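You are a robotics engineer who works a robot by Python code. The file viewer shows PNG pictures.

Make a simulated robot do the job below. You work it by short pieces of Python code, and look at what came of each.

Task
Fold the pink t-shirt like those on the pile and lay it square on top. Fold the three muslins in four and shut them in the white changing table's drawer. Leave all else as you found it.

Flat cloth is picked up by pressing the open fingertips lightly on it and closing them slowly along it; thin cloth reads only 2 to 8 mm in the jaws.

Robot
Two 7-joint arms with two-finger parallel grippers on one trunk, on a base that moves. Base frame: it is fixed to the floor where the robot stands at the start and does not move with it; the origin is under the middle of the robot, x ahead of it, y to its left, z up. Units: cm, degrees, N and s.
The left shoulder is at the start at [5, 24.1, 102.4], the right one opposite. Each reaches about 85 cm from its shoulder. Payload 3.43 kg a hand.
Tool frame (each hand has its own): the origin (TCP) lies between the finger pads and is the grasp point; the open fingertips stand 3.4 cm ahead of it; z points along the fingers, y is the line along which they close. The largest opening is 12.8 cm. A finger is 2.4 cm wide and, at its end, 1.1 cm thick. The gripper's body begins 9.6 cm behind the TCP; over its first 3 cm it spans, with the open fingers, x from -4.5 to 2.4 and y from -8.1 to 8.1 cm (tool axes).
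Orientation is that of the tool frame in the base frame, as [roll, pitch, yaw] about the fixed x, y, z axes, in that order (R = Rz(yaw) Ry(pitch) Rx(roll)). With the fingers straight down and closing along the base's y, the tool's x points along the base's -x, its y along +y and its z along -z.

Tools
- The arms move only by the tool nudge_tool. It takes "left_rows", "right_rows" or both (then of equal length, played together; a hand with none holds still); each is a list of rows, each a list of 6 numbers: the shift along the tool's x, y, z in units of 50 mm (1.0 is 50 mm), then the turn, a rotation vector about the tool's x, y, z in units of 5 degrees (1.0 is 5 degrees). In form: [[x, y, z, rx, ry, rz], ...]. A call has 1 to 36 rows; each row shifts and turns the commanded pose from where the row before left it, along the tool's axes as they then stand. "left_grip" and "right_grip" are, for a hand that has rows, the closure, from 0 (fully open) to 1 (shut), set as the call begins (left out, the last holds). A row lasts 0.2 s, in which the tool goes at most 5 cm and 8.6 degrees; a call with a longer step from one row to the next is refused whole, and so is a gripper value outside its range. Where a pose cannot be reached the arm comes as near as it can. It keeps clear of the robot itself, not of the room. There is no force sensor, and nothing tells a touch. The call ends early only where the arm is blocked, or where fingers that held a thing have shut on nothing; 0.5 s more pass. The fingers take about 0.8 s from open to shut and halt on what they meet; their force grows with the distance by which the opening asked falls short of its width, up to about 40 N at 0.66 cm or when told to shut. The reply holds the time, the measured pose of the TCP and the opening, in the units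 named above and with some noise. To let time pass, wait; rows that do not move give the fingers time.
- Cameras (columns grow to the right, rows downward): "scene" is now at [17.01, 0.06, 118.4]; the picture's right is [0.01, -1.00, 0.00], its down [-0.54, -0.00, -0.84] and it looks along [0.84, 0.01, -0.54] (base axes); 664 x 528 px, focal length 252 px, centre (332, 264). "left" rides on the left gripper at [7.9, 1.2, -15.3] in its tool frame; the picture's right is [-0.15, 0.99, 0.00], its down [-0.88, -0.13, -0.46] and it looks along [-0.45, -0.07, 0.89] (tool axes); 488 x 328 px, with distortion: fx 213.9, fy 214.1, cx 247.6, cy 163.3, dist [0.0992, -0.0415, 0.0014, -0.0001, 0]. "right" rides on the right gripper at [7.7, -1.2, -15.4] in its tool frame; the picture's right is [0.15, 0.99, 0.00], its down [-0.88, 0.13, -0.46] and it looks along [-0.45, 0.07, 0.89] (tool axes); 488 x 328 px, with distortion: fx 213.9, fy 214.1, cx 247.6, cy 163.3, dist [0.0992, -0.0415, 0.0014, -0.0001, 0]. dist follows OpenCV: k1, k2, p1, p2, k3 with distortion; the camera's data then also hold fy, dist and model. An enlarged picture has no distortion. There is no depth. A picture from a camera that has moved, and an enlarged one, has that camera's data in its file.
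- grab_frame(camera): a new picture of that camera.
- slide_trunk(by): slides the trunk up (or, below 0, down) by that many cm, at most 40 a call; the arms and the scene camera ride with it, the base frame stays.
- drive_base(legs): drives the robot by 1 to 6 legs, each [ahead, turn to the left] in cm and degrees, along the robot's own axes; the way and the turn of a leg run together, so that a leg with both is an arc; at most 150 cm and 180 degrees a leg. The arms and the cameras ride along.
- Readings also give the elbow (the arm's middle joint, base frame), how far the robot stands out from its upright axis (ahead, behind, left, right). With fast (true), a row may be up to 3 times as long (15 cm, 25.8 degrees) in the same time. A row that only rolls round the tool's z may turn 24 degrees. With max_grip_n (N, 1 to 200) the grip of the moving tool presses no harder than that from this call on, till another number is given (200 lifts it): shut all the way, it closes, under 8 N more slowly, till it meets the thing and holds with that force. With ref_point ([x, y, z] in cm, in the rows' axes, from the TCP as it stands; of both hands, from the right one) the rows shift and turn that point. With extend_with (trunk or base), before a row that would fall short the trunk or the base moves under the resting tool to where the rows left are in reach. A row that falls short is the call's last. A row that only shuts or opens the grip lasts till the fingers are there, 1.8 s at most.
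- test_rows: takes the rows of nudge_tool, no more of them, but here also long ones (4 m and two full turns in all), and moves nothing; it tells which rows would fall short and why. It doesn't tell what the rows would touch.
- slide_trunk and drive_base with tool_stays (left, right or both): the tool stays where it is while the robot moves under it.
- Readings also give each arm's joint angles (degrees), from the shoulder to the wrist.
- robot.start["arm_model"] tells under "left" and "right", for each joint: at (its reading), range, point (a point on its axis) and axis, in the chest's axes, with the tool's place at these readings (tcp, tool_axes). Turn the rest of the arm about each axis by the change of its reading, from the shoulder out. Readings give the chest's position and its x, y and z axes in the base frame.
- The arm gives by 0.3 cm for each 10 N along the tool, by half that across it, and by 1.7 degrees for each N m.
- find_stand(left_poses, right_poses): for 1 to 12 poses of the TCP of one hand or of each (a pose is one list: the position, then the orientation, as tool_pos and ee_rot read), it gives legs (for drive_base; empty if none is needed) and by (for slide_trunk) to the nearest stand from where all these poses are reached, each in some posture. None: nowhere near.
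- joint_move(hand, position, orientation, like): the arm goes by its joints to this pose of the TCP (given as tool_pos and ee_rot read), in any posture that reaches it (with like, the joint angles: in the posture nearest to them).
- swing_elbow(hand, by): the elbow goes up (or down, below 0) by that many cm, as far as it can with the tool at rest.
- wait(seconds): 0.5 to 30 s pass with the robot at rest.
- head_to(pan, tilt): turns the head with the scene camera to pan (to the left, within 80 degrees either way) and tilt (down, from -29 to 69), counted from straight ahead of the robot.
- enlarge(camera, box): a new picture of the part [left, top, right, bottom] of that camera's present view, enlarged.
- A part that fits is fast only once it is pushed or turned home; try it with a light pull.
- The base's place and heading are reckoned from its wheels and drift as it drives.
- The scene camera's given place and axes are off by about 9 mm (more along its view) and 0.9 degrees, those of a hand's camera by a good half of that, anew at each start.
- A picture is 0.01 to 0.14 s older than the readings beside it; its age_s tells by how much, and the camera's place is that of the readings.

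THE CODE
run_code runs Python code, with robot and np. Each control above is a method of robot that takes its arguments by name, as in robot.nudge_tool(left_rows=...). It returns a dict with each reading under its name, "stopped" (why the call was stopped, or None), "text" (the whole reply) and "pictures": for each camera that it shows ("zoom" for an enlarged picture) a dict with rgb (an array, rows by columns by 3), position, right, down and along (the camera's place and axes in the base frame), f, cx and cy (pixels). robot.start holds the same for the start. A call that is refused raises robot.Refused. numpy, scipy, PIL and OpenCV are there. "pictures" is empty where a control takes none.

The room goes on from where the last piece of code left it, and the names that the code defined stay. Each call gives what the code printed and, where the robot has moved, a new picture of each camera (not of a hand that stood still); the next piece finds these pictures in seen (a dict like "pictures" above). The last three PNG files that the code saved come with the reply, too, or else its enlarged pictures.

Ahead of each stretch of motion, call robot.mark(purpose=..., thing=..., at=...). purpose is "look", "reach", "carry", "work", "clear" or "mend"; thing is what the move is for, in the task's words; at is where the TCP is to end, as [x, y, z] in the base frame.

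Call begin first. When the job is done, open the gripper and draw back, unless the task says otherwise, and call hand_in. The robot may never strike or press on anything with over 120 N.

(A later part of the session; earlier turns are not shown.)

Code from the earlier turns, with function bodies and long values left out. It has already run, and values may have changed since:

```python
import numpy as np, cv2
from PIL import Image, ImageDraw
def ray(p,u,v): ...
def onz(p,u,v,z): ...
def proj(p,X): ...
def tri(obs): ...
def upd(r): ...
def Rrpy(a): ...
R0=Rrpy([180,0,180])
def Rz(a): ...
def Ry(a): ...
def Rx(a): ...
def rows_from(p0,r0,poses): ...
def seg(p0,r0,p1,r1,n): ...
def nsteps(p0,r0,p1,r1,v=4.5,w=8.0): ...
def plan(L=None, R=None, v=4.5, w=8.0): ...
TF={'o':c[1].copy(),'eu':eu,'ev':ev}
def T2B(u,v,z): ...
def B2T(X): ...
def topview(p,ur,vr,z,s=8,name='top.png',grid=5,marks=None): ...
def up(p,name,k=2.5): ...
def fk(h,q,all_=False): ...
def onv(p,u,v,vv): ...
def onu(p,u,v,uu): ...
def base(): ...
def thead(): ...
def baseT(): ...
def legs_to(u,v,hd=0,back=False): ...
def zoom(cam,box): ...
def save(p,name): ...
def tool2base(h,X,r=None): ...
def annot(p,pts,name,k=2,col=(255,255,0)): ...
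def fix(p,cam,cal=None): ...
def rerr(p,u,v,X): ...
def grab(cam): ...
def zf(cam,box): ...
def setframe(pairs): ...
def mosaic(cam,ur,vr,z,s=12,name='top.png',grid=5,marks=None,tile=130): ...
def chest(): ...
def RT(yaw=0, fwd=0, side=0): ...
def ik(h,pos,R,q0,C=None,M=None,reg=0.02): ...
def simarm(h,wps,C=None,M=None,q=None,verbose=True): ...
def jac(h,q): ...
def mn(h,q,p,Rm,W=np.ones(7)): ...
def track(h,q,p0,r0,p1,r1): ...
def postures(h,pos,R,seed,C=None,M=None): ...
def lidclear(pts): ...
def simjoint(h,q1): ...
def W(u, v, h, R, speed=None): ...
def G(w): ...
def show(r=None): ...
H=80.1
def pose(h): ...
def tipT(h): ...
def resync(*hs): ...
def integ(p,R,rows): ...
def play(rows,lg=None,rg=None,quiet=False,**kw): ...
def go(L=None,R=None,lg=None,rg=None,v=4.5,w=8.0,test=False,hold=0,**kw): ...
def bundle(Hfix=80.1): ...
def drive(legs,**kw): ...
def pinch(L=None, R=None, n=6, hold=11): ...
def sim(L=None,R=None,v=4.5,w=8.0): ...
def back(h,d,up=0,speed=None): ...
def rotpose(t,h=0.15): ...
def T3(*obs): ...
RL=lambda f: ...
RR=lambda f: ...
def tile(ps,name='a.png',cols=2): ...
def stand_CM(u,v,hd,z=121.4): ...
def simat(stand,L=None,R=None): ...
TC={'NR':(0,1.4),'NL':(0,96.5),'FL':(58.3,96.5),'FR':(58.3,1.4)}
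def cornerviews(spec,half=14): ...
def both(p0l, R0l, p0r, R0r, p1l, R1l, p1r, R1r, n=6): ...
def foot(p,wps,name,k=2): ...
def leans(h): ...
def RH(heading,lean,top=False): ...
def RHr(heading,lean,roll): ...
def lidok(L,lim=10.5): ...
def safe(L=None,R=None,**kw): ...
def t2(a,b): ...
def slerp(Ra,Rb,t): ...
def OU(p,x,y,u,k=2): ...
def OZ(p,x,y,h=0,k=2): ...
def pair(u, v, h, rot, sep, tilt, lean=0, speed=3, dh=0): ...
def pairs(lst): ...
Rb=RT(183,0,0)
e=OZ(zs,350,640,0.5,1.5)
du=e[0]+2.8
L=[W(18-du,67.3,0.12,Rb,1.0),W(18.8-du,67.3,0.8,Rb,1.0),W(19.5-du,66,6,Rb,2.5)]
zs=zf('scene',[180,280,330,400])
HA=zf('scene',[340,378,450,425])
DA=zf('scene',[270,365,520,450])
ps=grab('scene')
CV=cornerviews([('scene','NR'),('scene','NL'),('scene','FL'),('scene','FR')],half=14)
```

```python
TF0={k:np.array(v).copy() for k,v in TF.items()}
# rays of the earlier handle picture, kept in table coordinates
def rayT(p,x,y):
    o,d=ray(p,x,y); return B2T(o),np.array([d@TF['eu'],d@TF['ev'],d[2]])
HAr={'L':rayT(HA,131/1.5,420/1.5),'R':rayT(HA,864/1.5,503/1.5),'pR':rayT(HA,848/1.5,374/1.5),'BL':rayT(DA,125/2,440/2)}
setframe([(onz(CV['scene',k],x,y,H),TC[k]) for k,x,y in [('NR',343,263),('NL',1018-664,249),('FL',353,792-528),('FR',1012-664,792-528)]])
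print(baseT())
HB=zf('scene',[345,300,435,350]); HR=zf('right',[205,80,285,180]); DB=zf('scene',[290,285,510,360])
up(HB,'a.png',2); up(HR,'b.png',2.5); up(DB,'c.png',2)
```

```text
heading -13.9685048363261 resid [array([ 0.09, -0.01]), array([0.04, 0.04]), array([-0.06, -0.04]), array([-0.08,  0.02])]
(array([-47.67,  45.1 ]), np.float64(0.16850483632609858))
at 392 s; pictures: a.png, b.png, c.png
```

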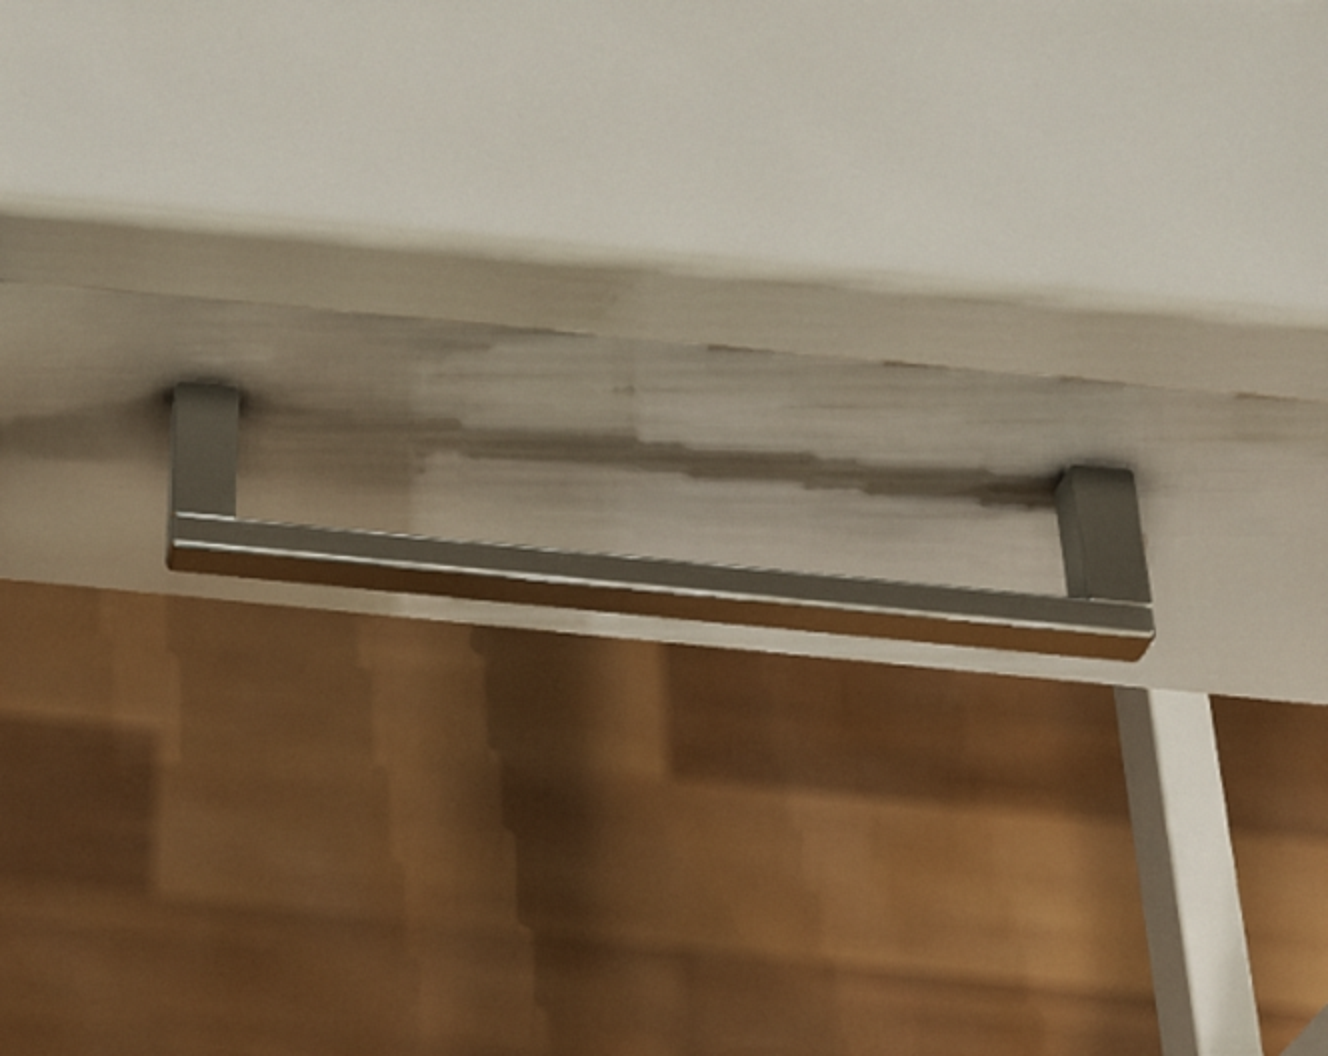

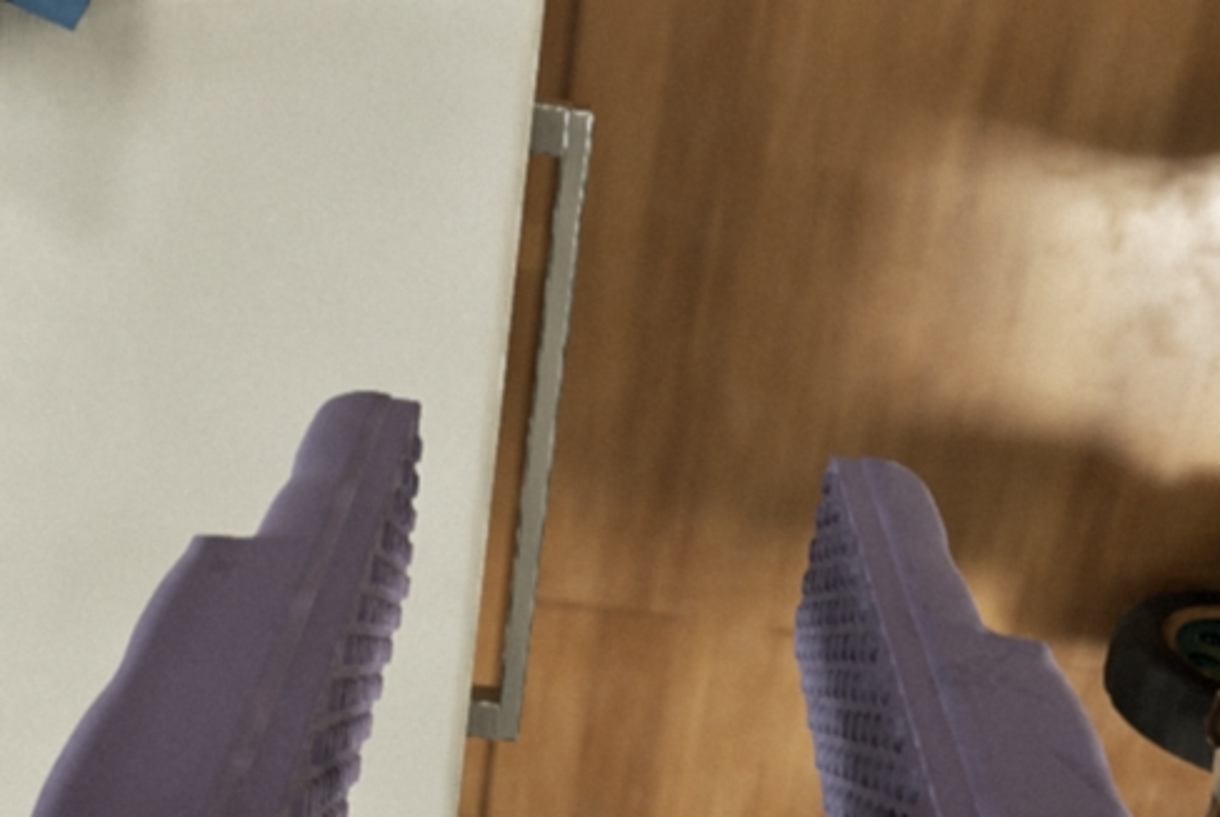

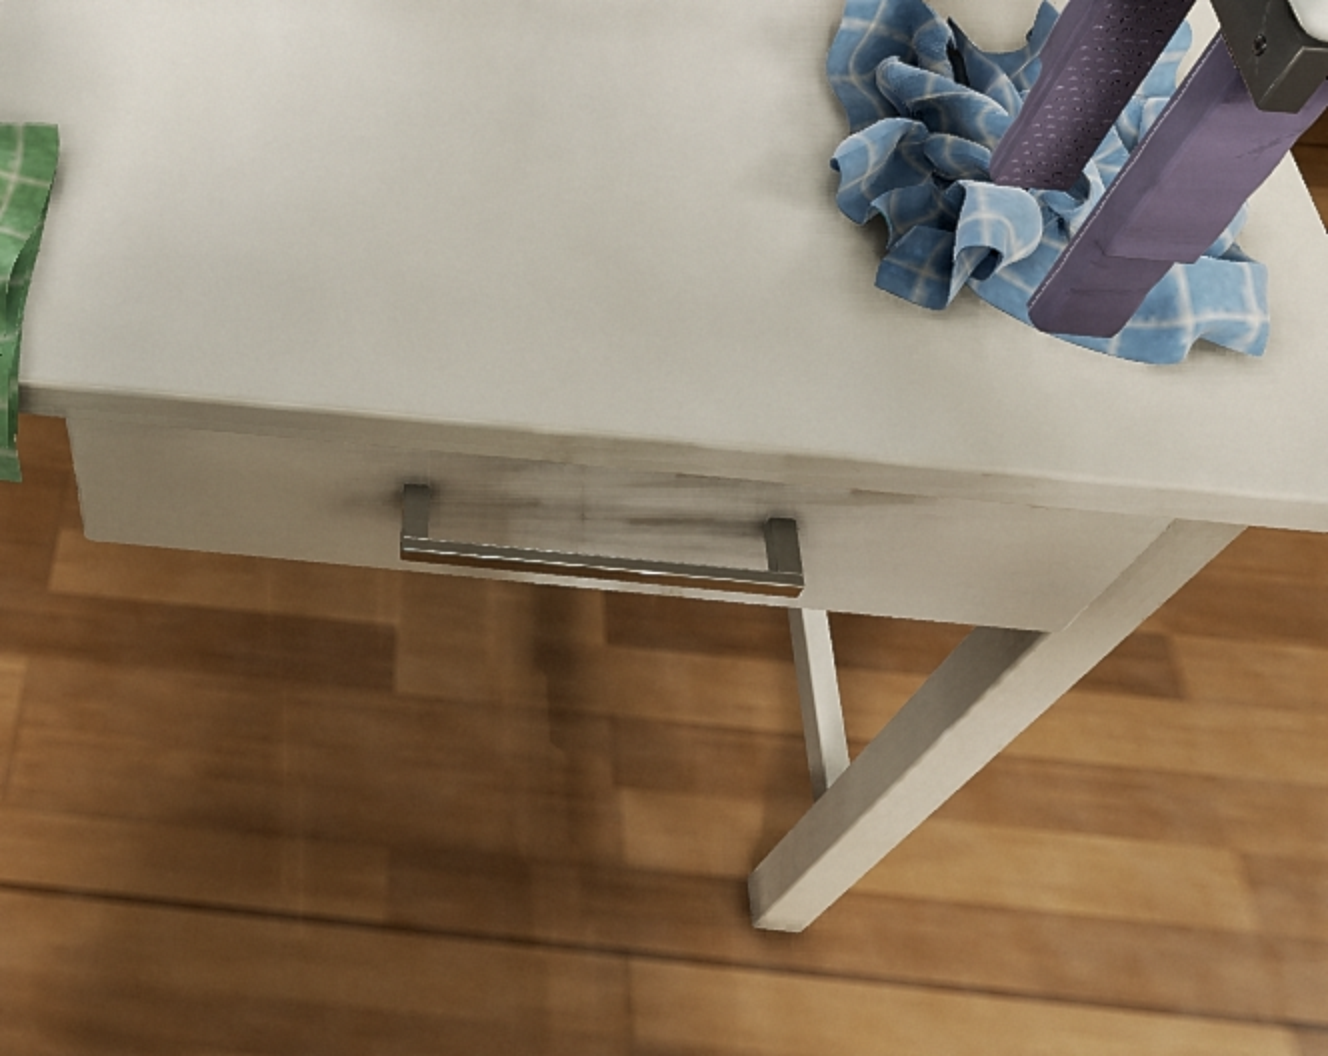

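```python
def triT(rs):
    A=sum(np.eye(3)-np.outer(d,d)/(d@d) for o,d in rs); b=sum((np.eye(3)-np.outer(d,d)/(d@d))@o for o,d in rs); X=np.linalg.solve(A,b)
    return X.round(2),round(max(np.linalg.norm(np.cross(X-o,d))/np.linalg.norm(d) for o,d in rs),2)
print('front-top L',triT([HAr['L'],rayT(HB,172/2,543/2),rayT(HR,517/2.5,738/2.5)]))
print('front-top R',triT([HAr['R'],rayT(HB,1155/2,635/2),rayT(HR,592/2.5,113/2.5)]))
print('back-top R',triT([rayT(HB,1152/2,605/2),rayT(HR,567/2.5,110/2.5)]))
print('post R',triT([HAr['pR'],rayT(HB,1133/2,470/2)]))
print('BL',triT([HAr['BL'],rayT(DB,88/2,540/2)]))
print('bar bottom',OU(HB,1140,660,-1.8),'drawer BR',OU(DB,1065,630,1.3),'top underside',OU(DB,66,416,0),OU(DB,1248,526,0))
zr=zf('right',[300,60,488,260]); up(zr,'a.png',2.5); BODY1=zr
```

```text
front-top L (array([-1.31, 41.91, 70.6 ]), np.float64(0.13))
front-top R (array([-1.33, 24.1 , 70.79]), np.float64(0.03))
back-top R (array([-0.74, 24.08, 70.84]), np.float64(0.0))
post R (array([ 1.14, 24.61, 72.35]), np.float64(0.0))
BL (array([ 1.89, 57.4 , 62.06]), np.float64(0.06))
bar bottom [-1.8  24.4  70.73] drawer BR [ 1.3   9.18 63.55] top underside [ 0.   56.96 77.57] [ 0.    7.79 77.32]
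at 392 s; pictures: a.png
```

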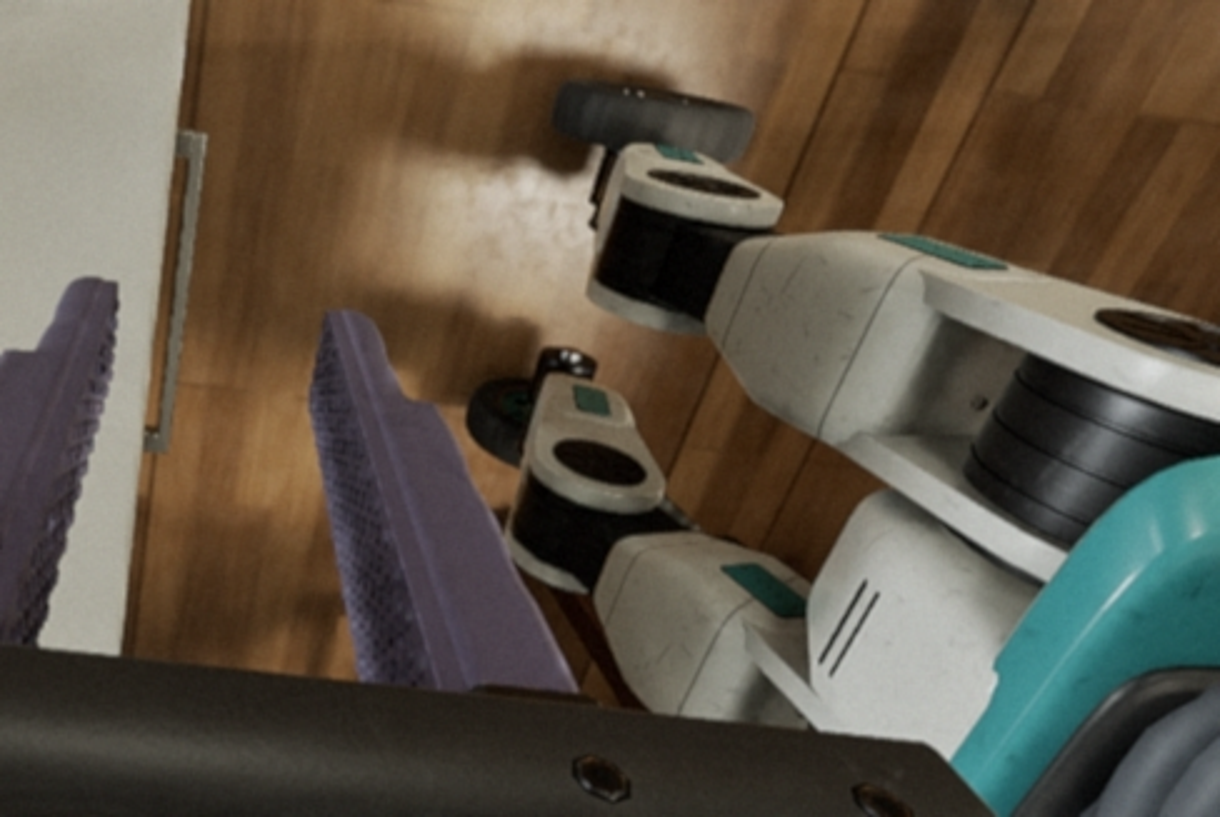

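```python
def OV(p,x,y,v,k=2.5):
    o,d=rayT(p,x/k,y/k); X=o+d*(v-o[1])/d[1]; return (X-[baseT()[0][0],0,0]).round(1)
for v in (22,26,30):
    print(v,'hip',OV(BODY1,1180,335,v),'knee',OV(BODY1,700,185,v),'thigh front',OV(BODY1,925,275,v),'wheel top',OV(BODY1,650,110,v))
for v in (38,45): print(v,'pelvis front',OV(BODY1,810,600,v),'teal',OV(BODY1,960,770,v))
BAR=np.array([-1.02,30.0,70.15])
def hb(pull,lean,side,depth=1.3,off=0.0,speed=None,v=None):
    # right hand on the bar: tips `depth` past it, axis `off` toward the robot from the bar
    R_=RT(90,lean,0) ; R_=Rz(thead())*Ry(-lean)*Rx(side)*Rz(90)*R0
    l=np.radians(lean); ax=np.array([np.sin(l),0,-np.cos(l)]); pe=np.array([np.cos(l),0,np.sin(l)])
    t=BAR+[-pull,0,0]+ax*depth-pe*off
    if v is not None: t[1]=v
    return W(t[0],t[1],t[2]-H,R_,speed)
for side in (0,25):
  R=[W(-9,28,2,RT(90,20,side)),hb(0,27,side,-3),hb(0,27,side),hb(8,20,side),hb(16,5,side),hb(22,-3,side),hb(28,-8,side)]
  sim(R=R); go(R=R,test=True)
```

```text
22 hip [19.2 22.  92.7] knee [25.9 22.  78.3] thigh front [24.4 22.  89.5] wheel top [13.6 22.  45.6]
26 hip [-0.7 26.  75.9] knee [10.8 26.  51. ] thigh front [ 8.2 26.  70.5] wheel top [-10.4  26.   -5.7]
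30 hip [-20.6  30.   59.1] knee [-4.2 30.  23.7] thigh front [-8.  30.  51.4] wheel top [-34.4  30.  -56.9]
38 pelvis front [17.2 38.  83.8] teal [17.5 38.  93.3]
45 pelvis front [ 7.7 45.  73.5] teal [ 8. 45. 86.]
r [-10.2  28.   85.3] q [  76   49 -107  131   44  -76    2] err 0.0 elbow [-22.  -1. 116.] wrist [-18.  28. 107.] 
r [-3.9 30.  75.9] q [  66   38 -111  110   28  -65    5] err 0.0 elbow [-20.   4. 110.] wrist [-15.  30.  97.] 
r [-2. 30. 72.] q [  63   35 -111  100   26  -59    4] err 0.0 elbow [-19.   5. 109.] wrist [-13.  30.  93.] 
r [-9.7 30.  72.1] q [  61   38 -113  111   29  -65    7] err 0.0 elbow [-21.   4. 109.] wrist [-18.  30.  94.] 
r [-17.2  30.   72.2] q [  62   39 -113  116   44  -66    2] err 0.0 elbow [-21.   3. 109.] wrist [-19.  30.  96.] 
r [-22.9  30.   72.2] q [  61   40 -114  119   49  -68    2] err 0.0 elbow [-21.   3. 108.] wrist [-22.  30.  96.] 
r [-28.7  30.   72.2] q [  57   40 -116  124   48  -69    6] err 0.0 elbow [-22.   2. 107.] wrist [-25.  30.  96.] 
16 rows: every row is in reach
r [-10.1  26.6  85. ] q [  67   71 -101  128   55  -39  -27] err 0.0 elbow [-32.  -7. 116.] wrist [-17.  17. 105.] 
r [-3.8 28.6 75.6] q [ 55  56 -99 106  36 -27 -19] err 0.0 elbow [-27.  -3. 110.] wrist [-13.  19.  95.] 
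r [-1.8 28.6 71.7] q [  54   50 -101   96   38  -22  -21] err 0.0 elbow [-26.  -1. 108.] wrist [-12.  19.  91.] 
r [-9.6 28.6 71.8] q [  50   56 -102  108   36  -27  -18] err 0.0 elbow [-28.  -3. 109.] wrist [-17.  19.  92.] 
r [-17.2  28.6  71.9] q [  56   58 -109  113   55  -32  -24] err 0.0 elbow [-28.  -4. 111.] wrist [-19.  19.  93.] 
r [-22.9  28.6  71.9] q [  55   60 -112  117   59  -34  -25] err 0.0 elbow [-29.  -5. 111.] wrist [-22.  19.  93.] 
r [-28.8  28.6  71.9] q [  51   62 -114  122   55  -35  -21] err 0.0 elbow [-31.  -5. 111.] wrist [-26.  19.  93.] 
16 rows: every row is in reach
at 392 s; pictures: scene
```

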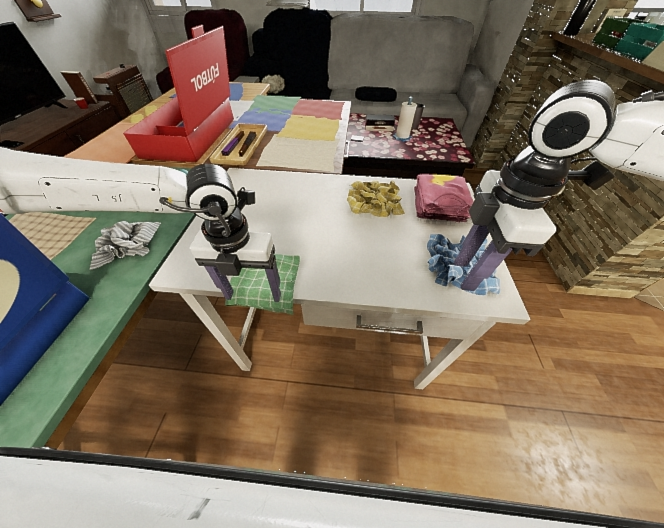

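```python
print('post root',B2T(onz(HB,1133/2,470/2,70.8)),B2T(onz(HB,175/2,385/2,70.7)))
gl=zf('left',[140,20,330,140]); gs=zf('scene',[215,270,310,325]); up(gl,'a.png',2.5); up(gs,'b.png',2)
```

```text
post root [ 1.99 24.06 70.8 ] [ 1.99 42.01 70.7 ]
at 392 s; pictures: a.png, b.png
```

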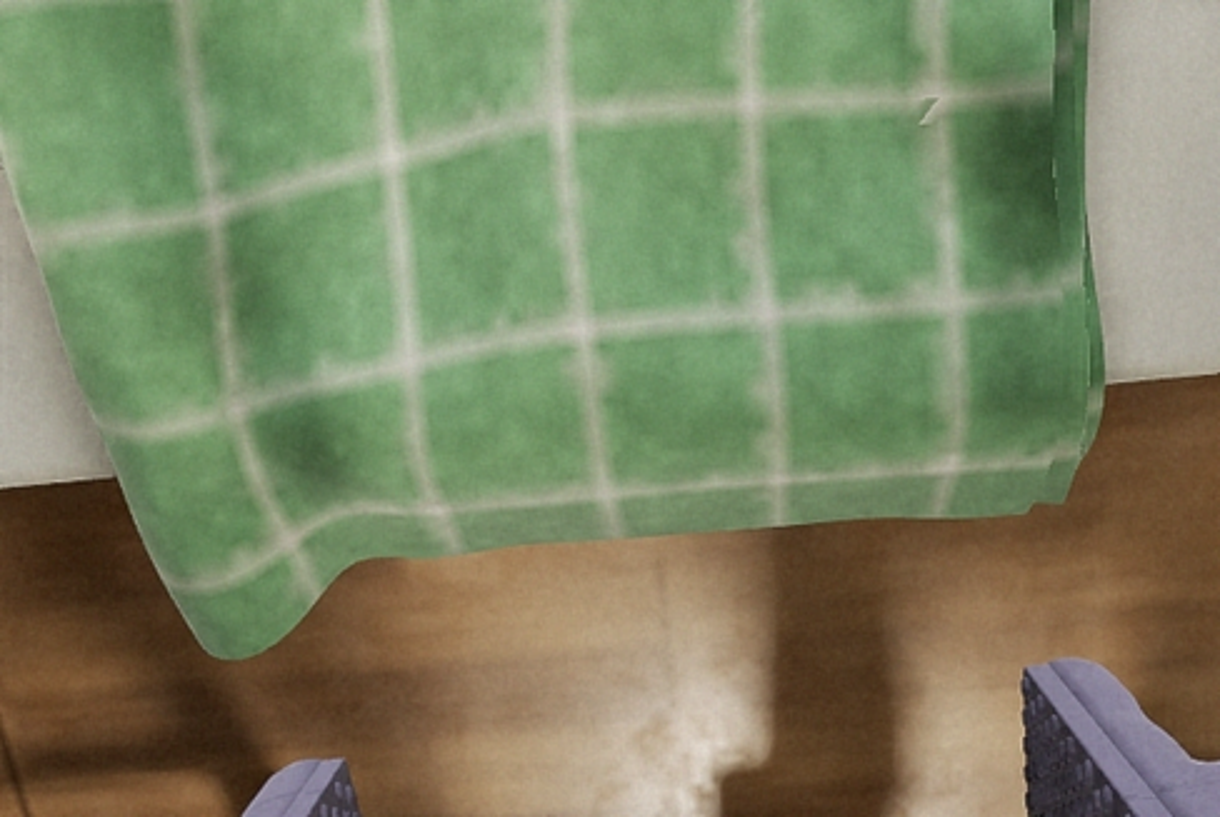

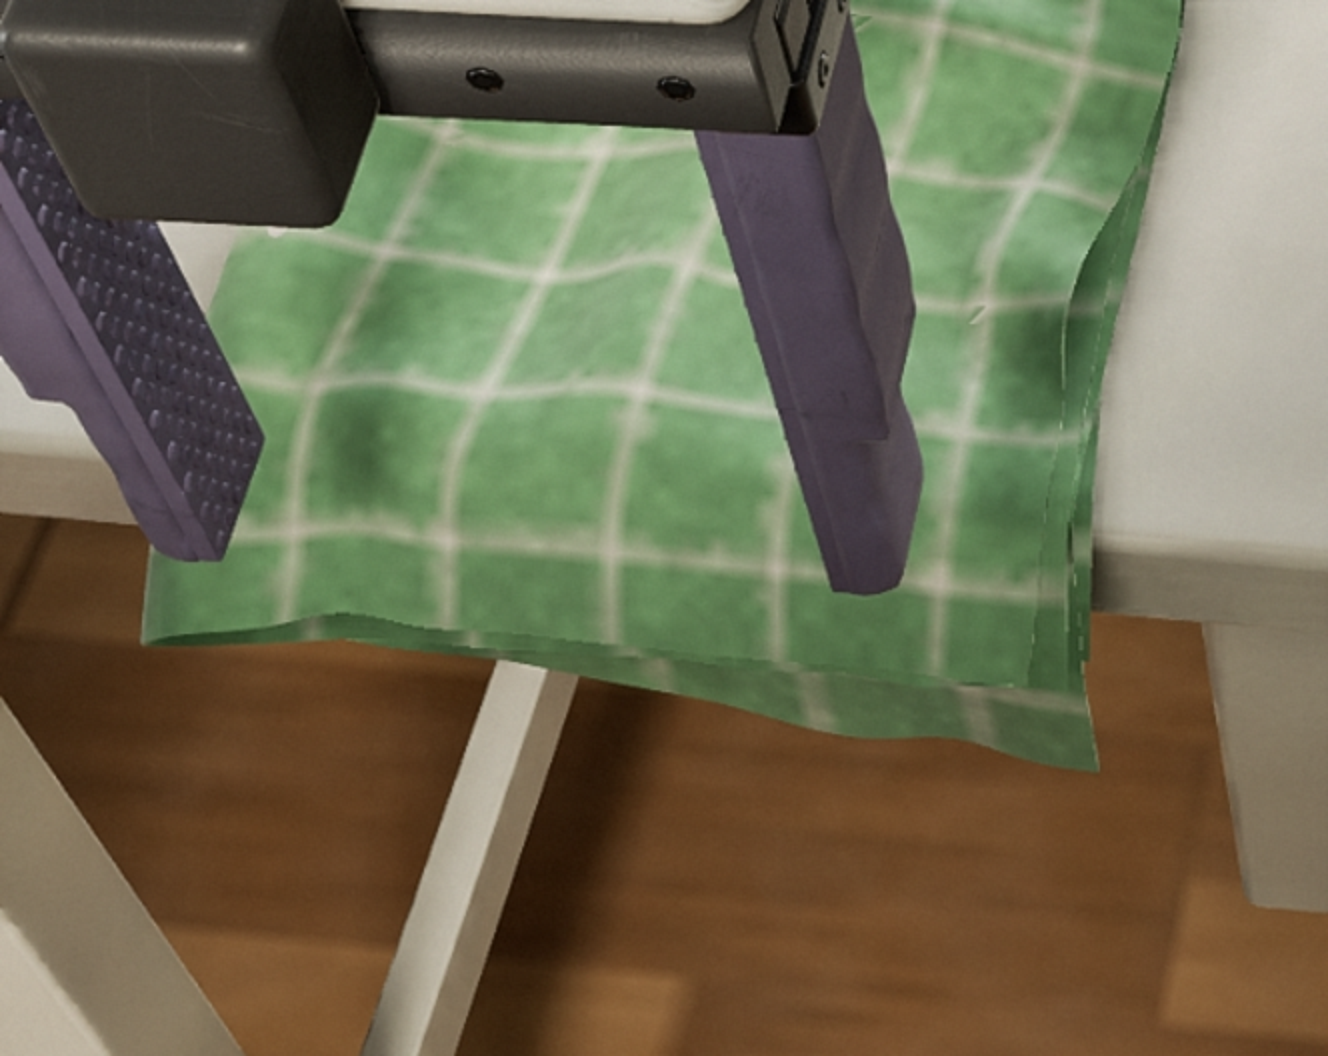

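```python
def t3(a,b): return T3((gl,a[0]/2.5,a[1]/2.5),(gs,b[0]/2,b[1]/2))
print('left',t3((215,657),(143,642)),'L1',t3((1030,510),(1025,686)),'mid',t3((622,537),(612,640)),'lineL',t3((290,545),(294,533)),'lineR',t3((953,465),(940,585)))
for uu in (-2,-3,-4): print('L3',OU(gs,1098,770,uu).round(1),'L4',OU(gs,1088,660,uu).round(1))
BAR[1]=33.0
R=[W(-7,27,8,RT(90,12,0),4),W(-7,31,-1,RT(90,24,0),3.5),hb(0,27,0,-2.0,0.15,2.5)]
sim(R=R)
if safe(R=R):
    robot.mark(purpose='reach',thing='drawer',at=R[-1][0].tolist())
    go(R=R,rg=G(2.0),max_grip_n=200)
    zr=zf('right',[190,60,310,190]); I=foot(zr,[(hb(0,27,0,0,0.15),2.0)],None,2); d=ImageDraw.Draw(I)
    for uu,zz in [(-1.32,70.7),(-0.72,70.7)]: d.line([tuple(q) for q in proj(zr,[T2B(uu,24.1,zz),T2B(uu,41.9,zz)])*2],fill=(0,255,0))
    I.save('a.png'); zs=zf('scene',[345,280,440,350]); up(zs,'b.png',1.5)
```

```text
left (array([-3.5 , 74.97, -0.64]), 0.12) L1 (array([-2.33, 59.61, -1.41]), 0.02) mid (array([-2.15, 67.13, -1.43]), 0.07) lineL (array([-1.46, 72.81,  0.1 ]), 0.05) lineR (array([-1.2 , 61.21, -0.09]), 0.03)
L3 [-2.  58.8 75.1] L4 [-2.  58.5 79.2]
L3 [-3.  58.4 77.1] L4 [-3.  58.1 81. ]
L3 [-4. 58. 79.] L4 [-4.  57.7 82.8]
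r [-7.7 27.  91.4] q [  86   50 -100  126   68  -78  -11] err 0.0 elbow [-21.  -1. 120.] wrist [-13.  27. 115.] 
r [-8.4 31.  82.2] q [  72   41 -109  124   35  -75    7] err 0.0 elbow [-19.   2. 113.] wrist [-18.  31. 104.] 
r [-3.6 33.  74.9] q [  65   32 -111  106   28  -66    7] err 0.0 elbow [-18.   6. 109.] wrist [-14.  33.  96.] 
10 rows: every row is in reach
t 394.9 stopped None
  left tip [-4.18 66.    6.15] w 9.52 q [  95   44 -112  106  -92   72   64] elbow [-20.  90. 123.]
  right tip [-2.09 32.96 -8.25] w 2.0 q [  65   32 -110  106   28  -66    7] elbow [-18.   6. 109.]
at 395 s; pictures: scene, right, a.png, b.png
```

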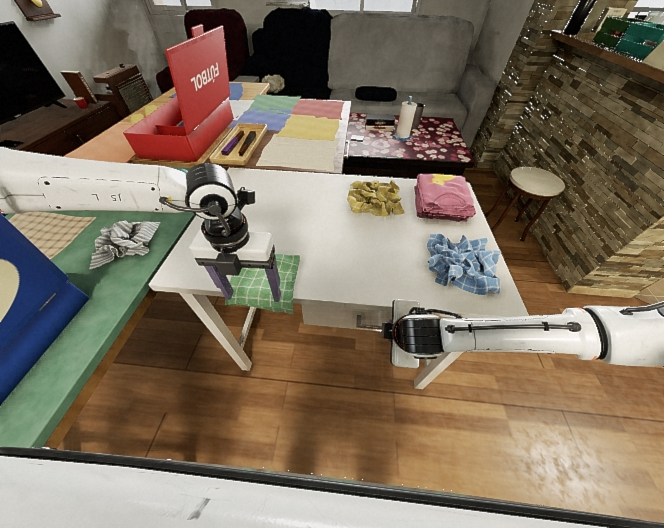

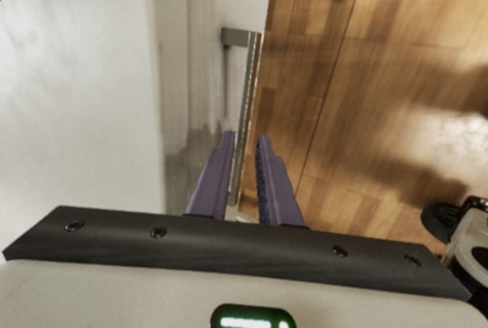

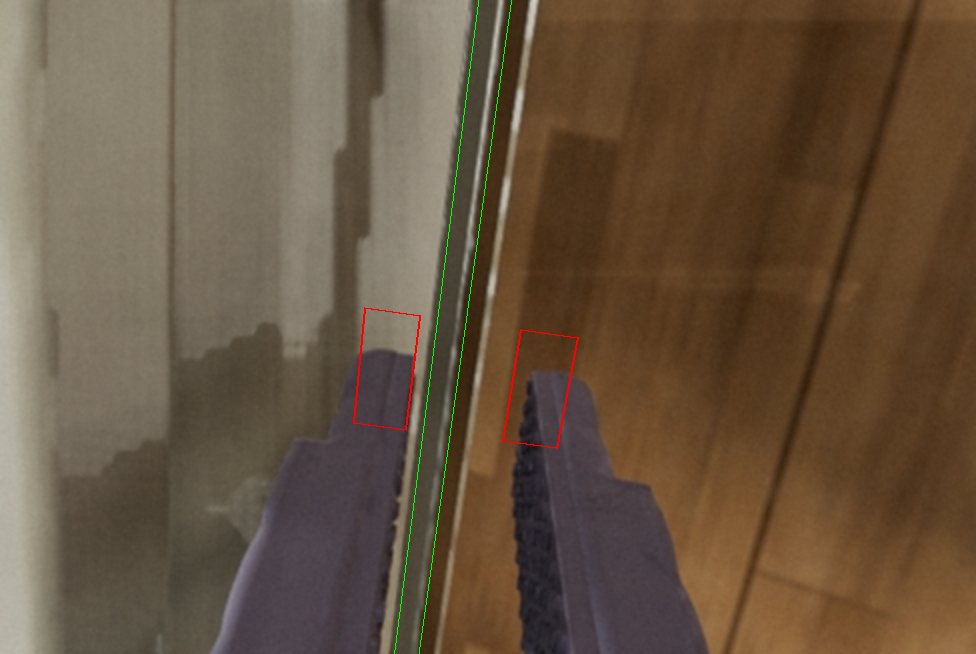

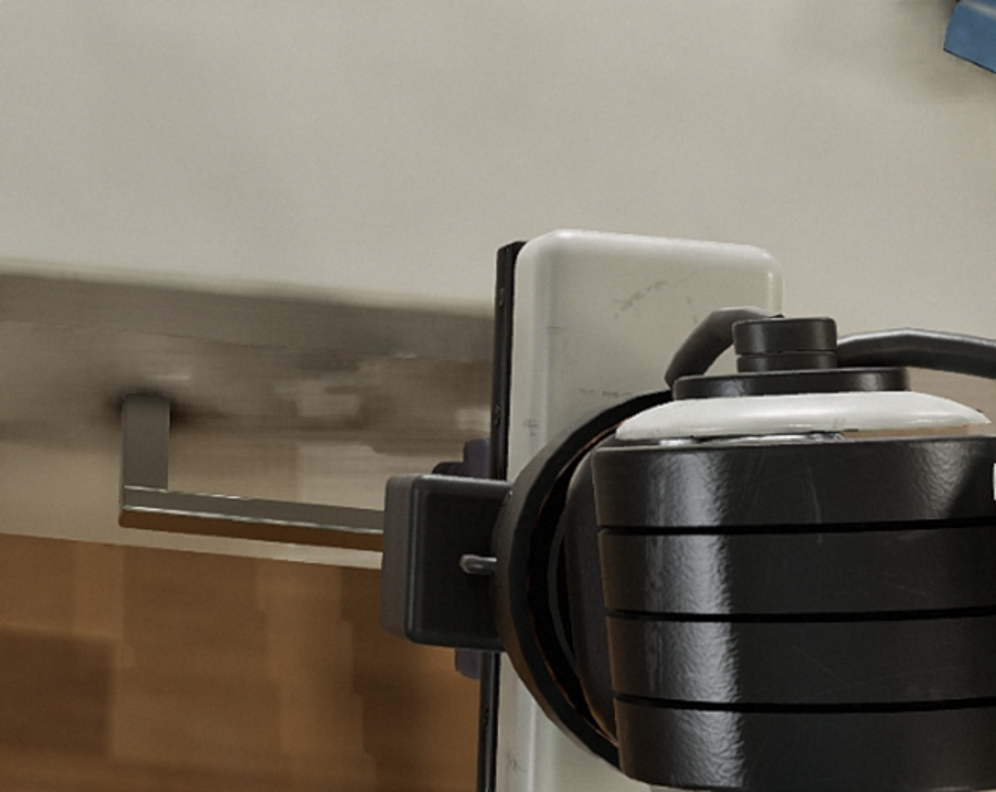

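```python
BAR[0]=-0.88
robot.mark(purpose='reach',thing='drawer',at=hb(0,27,0,1.5,0.1)[0].tolist())
go(R=[hb(0,27,0,1.5,0.1,1.2)])
robot.mark(purpose='work',thing='drawer',at=hb(28,-8,0,2.0,0.2)[0].tolist())
go(R=[hb(0.2,27,0,1.5,0.1,0.2),hb(2,27,0,1.6,0.2,0.7),hb(6,24,0,1.9,0.2,1.5)],rg=G(1.5))
zr=zf('right',[150,20,340,190]); up(zr,'a.png',2); zs=zf('scene',[280,280,520,400]); up(zs,'b.png',1.5)
```

```text
t 396.1 stopped None
  left tip [-4.18 66.01  6.13] w 9.52 q [  95   44 -112  106  -92   72   64] elbow [-20.  90. 123.]
  right tip [ -0.3   33.01 -11.38] w 2.0 q [  62   30 -110   98   27  -61    6] elbow [-18.   8. 108.]
t 397.9 stopped None
  left tip [-4.19 66.02  6.1 ] w 9.52 q [  95   44 -112  106  -92   72   64] elbow [-20.  90. 123.]
  right tip [ -5.85  33.02 -11.4 ] w 1.6 q [  60   32 -112  106   24  -66   10] elbow [-19.   6. 107.]
at 398 s; pictures: scene, right, a.png, b.png
```

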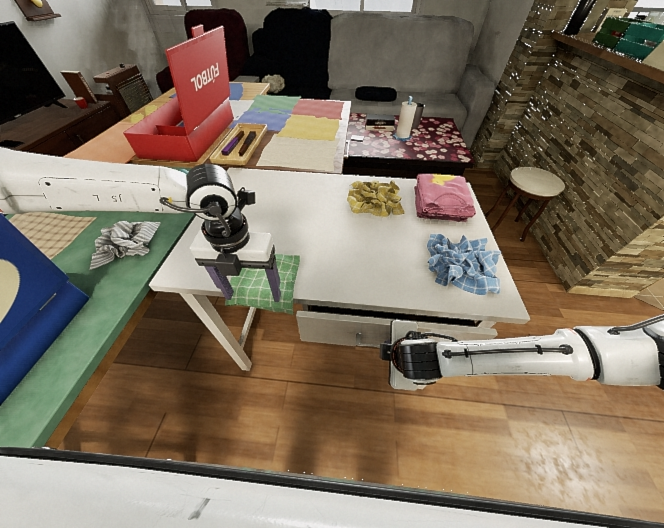

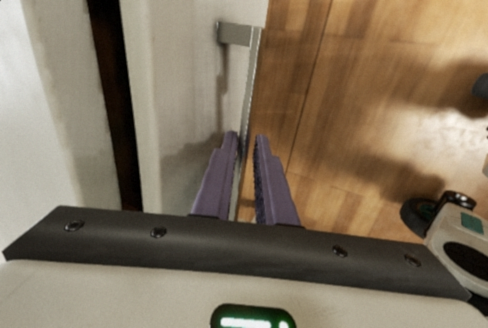

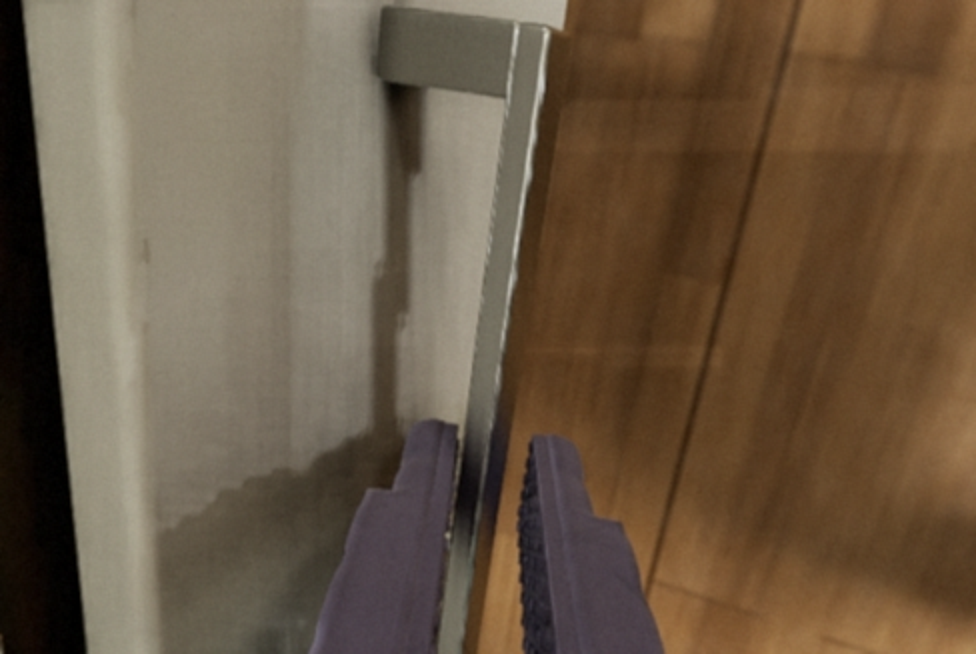

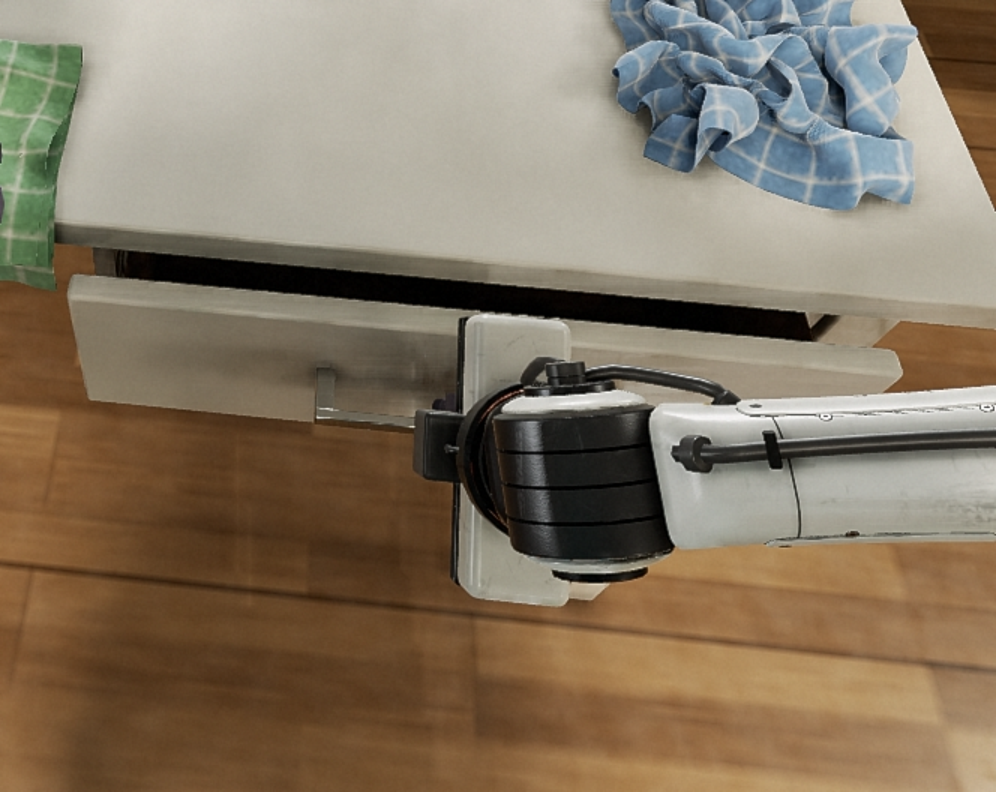

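```python
R=[hb(14,12,0,2.0,0.2,2.5),hb(22,4,3,2.0,0.2,2.2),hb(28,2,8,2.0,0.2,1.2)]
sim(R=R)
if safe(R=R):
    go(R=R,max_grip_n=25)
    zs=zf('scene',[250,280,580,500]); up(zs,'a.png',2)
```

```text
r [-15.4  33.   71.5] q [  60   34 -113  113   35  -69    8] err 0.0 elbow [-20.   6. 107.] wrist [-20.  33.  95.] 
r [-23.2  32.8  71.5] q [  56   37 -115  121   36  -68   11] err 0.0 elbow [-22.   4. 106.] wrist [-25.  32.  95.] 
r [-29.1  32.5  71.5] q [  51   42 -118  128   27  -65   14] err 0.0 elbow [-25.   2. 106.] wrist [-30.  29.  95.] 
13 rows: every row is in reach
t 400.9 stopped None
  left tip [-4.17 66.    6.12] w 9.52 q [  95   44 -112  106  -92   72   64] elbow [-20.  90. 123.]
  right tip [-28.49  33.13 -11.8 ] w 1.6 q [  51   42 -117  128   26  -65   15] elbow [-25.   2. 106.]
at 401 s; pictures: scene, right, a.png
```

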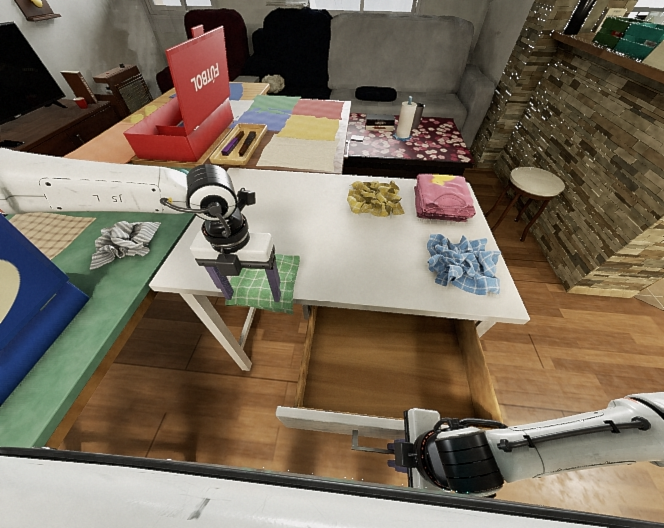

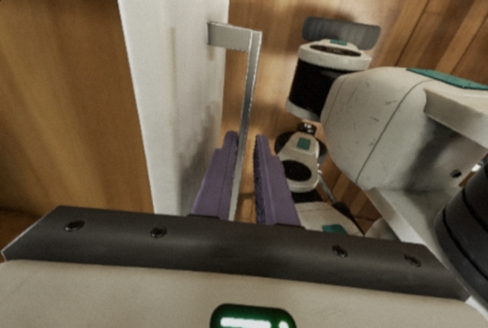

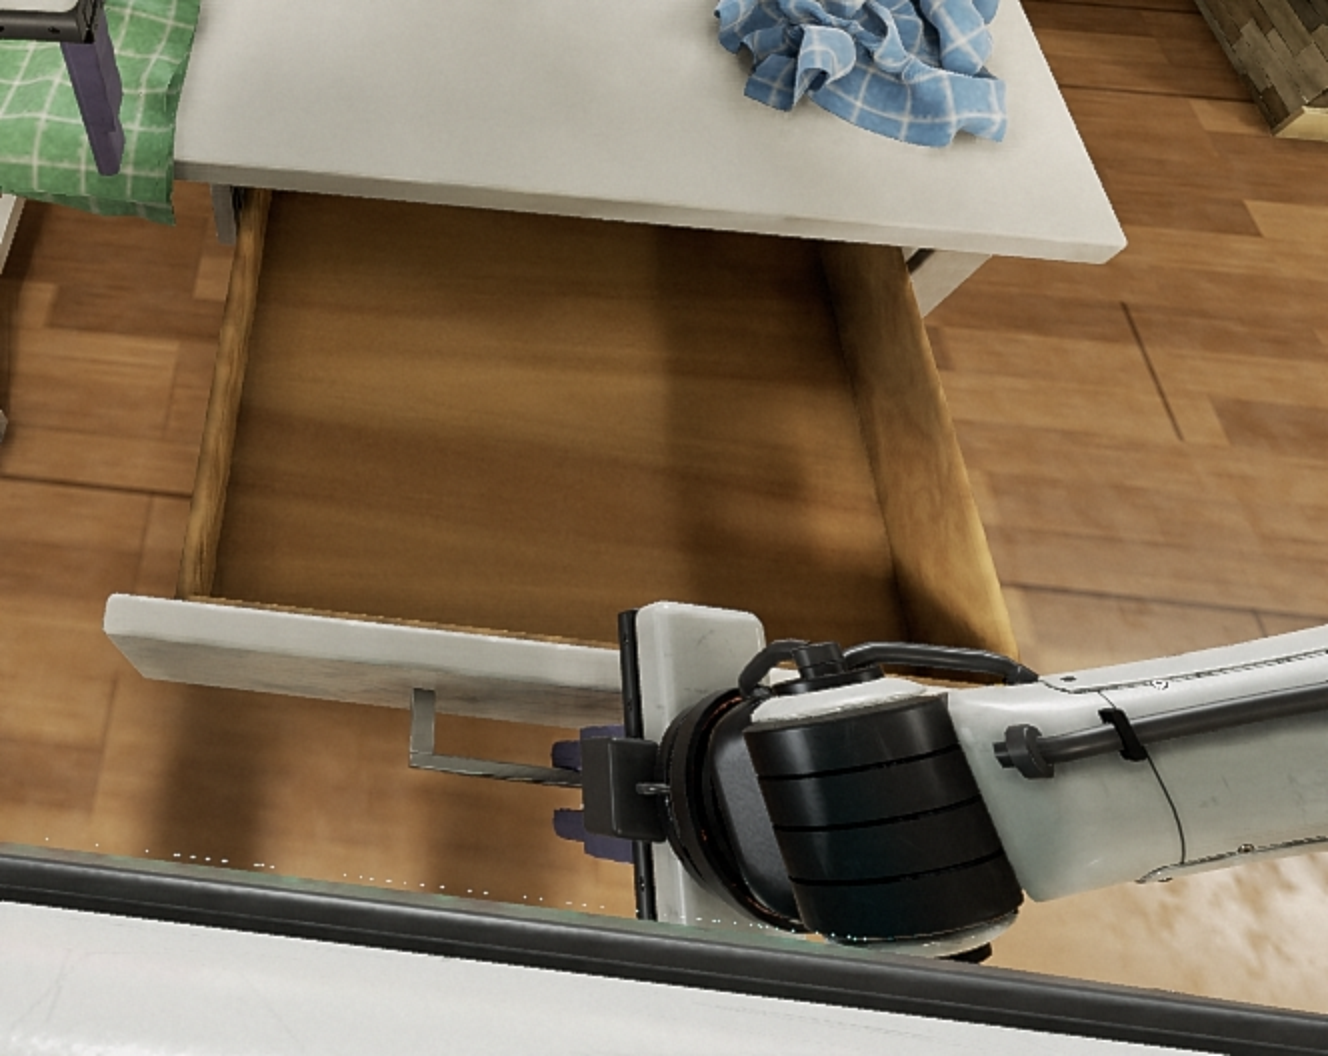

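```python
for z in (62,63,64,65,66):
    a=[B2T(onz(zs,x/2,y/2,z))[:2].round(1) for x,y in [(266,215),(215,590),(824,255),(900,610)]]; print('floor',z,a,(a[0][1]+a[1][1]+a[2][1]+a[3][1])/4)
for z in (72,73,74,75,76,77):
    a=[B2T(onz(zs,x/2,y/2,z))[:2].round(1) for x,y in [(245,190),(178,595),(904,250),(1016,650)]]; print('wall',z,a,(a[0][1]+a[1][1]+a[2][1]+a[3][1])/4)
print('front top',[B2T(onz(zs,x/2,y/2,77.2))[:2].round(1) for x,y in [(110,595),(105,630),(600,648),(600,685)]],'inner front',B2T(onz(zs,600/2,640/2,74)))
print('bar',B2T(onz(zs,411/2,763/2,70.7)))
def RO(heading,lean,roll): return Rz(thead()+heading)*Ry(-lean)*Rz(roll)*R0
for rollL in (90,270):
    print('roll',rollL)
    L=[W(-10,76,3,RO(-25,45,rollL)),W(-6,75,-1,RO(-25,68,rollL)),W(-0.8,72.8,-0.5,RO(-25,68,rollL)),W(-4,64,3,RO(-25,45,rollL)),W(-8,50,2,RO(-35,25,rollL+35)),W(-20,50,-13.5,RT(rollL,3,-9))]
    sim(L)
R=[hb(28,2,8,-8,0),W(-15,50,3,RO(25,35,90)),W(-6,58.5,-2,RO(25,68,90)),W(-0.8,61,-1,RO(25,68,90)),W(-4,52,3,RO(25,45,90)),W(-8,38,2,RO(30,20,60)),W(-20,38,-13.5,RT(90,3,6))]
sim(R=R)
```

```text
floor 62 [array([ 6.5, 54.5]), array([-20.2,  54.1]), array([ 7.5, 10.6]), array([-17. ,  11.1])] 32.574999999999996
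floor 63 [array([ 6. , 54.4]), array([-20.3,  54. ]), array([ 6.9, 11.1]), array([-17.3,  11.6])] 32.775
floor 64 [array([ 5.4, 54.3]), array([-20.5,  53.9]), array([ 6.4, 11.6]), array([-17.5,  12.1])] 32.974999999999994
floor 65 [array([ 4.9, 54.2]), array([-20.7,  53.8]), array([ 5.8, 12.1]), array([-17.7,  12.6])] 33.175
floor 66 [array([ 4.3, 54.1]), array([-20.9,  53.7]), array([ 5.3, 12.6]), array([-17.9,  13. ])] 33.35
wall 72 [array([ 2.9, 55.1]), array([-22.4,  55. ]), array([ 2.8, 10.1]), array([-20.5,  10.3])] 32.625
wall 73 [array([ 2.3, 55. ]), array([-22.5,  54.8]), array([ 2.3, 10.6]), array([-20.7,  10.9])] 32.824999999999996
wall 74 [array([ 1.7, 54.8]), array([-22.7,  54.7]), array([ 1.7, 11.2]), array([-20.9,  11.5])] 33.05
wall 75 [array([ 1.1, 54.7]), array([-22.9,  54.6]), array([ 1.1, 11.8]), array([-21.1,  12. ])] 33.275000000000006
wall 76 [array([ 0.6, 54.5]), array([-23. ,  54.4]), array([ 0.5, 12.4]), array([-21.3,  12.6])] 33.475
wall 77 [array([-0. , 54.4]), array([-23.2,  54.3]), array([-0., 13.]), array([-21.5,  13.2])] 33.724999999999994
front top [array([-23.6,  57.6]), array([-25.1,  57.5]), array([-23.5,  33.5]), array([-25. ,  33.6])] inner front [-22.59  32.74  74.  ]
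bar [-28.41  41.96  70.7 ]
roll 90
l [-12.2  77.   85.5] q [ -65   76   22  131 -157   21  -51] err 0.0 elbow [-48. 100. 117.] wrist [-27.  84. 102.] lid 8.0
l [-8.9 76.3 80.4] q [ -37   53   -7  109 -162   -8  -70] err 0.0 elbow [-53.  94. 105.] wrist [-29.  86.  89.] lid 9.8
l [-3.7 74.1 80.9] q [ -22   52  -16  106 -161   -1  -69] err 0.0 elbow [-49.  93. 103.] wrist [-23.  83.  90.] lid 14.7
l [-6.2 65.  85.5] q [  -7   49  -24  131 -157   54  -66] err 0.0 elbow [-44.  92. 100.] wrist [-21.  72. 102.] lid 14.1
l [-9.2 50.8 85.2] q [  12   15  -39  124 -163   98  -42] err 0.0 elbow [-35.  76.  92.] wrist [-17.  57. 107.] lid 18.5
l [-20.2  50.5  70. ] q [   2   17  -48  109 -164   88  -39] err 0.0 elbow [-41.  77.  91.] wrist [-21.  54.  93.] lid 30.3
roll 270
l [-12.2  77.   85.5] q [  77   98 -122  131 -161   18  140] err 2.0 elbow [-46. 100. 121.] wrist [-27.  85. 104.] lid 10.2
l [-8.9 76.3 80.4] q [  62   74 -134  109  -83  -48   60] err 11.2 elbow [-35.  99. 116.] wrist [-29.  86.  89.] lid 7.3
l [-3.7 74.1 80.9] q [  65   68 -131  106  -74  -44   57] err 0.0 elbow [-32.  98. 115.] wrist [-23.  83.  90.] lid 7.6
l [-6.2 65.  85.5] q [  91   60 -139  131   -4  -44    7] err 0.0 elbow [-26.  96. 120.] wrist [-21.  72. 102.] lid 8.6
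l [-9.2 50.8 85.2] q [  90   29 -122  124   43  -56   23] err 0.0 elbow [-15.  83. 120.] wrist [-17.  57. 107.] lid 12.3
l [-20.2  50.5  70. ] q [  71   19 -129  109   45  -50   23] err 0.0 elbow [-15.  78. 111.] wrist [-21.  54.  93.] lid 22.4
r [-29.3  32.5  81.5] q [  56   45 -109  141   38  -77   13] err 1.5 elbow [-24.   1. 108.] wrist [-29.  30. 104.] 
r [-16.8  49.2  85.9] q [  65   12 -109  127   21  -91    6] err 0.0 elbow [-15.  17. 108.] wrist [-29.  43. 105.] 
r [-8.9 57.2 79.4] q [  53   -1 -125   93  -23  -81   23] err 0.0 elbow [-19.  23. 102.] wrist [-29.  48.  88.] 
r [-3.7 59.7 80.4] q [  57   -3 -121   85  -18  -73   22] err 0.0 elbow [-18.  25. 104.] wrist [-23.  50.  89.] 
r [-6.2 51.  85.5] q [  71   13 -112  114   15  -75    6] err 0.0 elbow [-14.  16. 111.] wrist [-21.  44. 102.] 
r [-9.  37.4 85.3] q [  75   37 -103  123   49  -69    5] err 0.0 elbow [-18.   4. 114.] wrist [-16.  33. 107.] 
r [-20.2  37.6  70. ] q [  57   29 -113  111   42  -63    8] err 0.0 elbow [-20.   8. 106.] wrist [-21.  35.  93.]
at 401 s; pictures: none, as the robot has not moved
```

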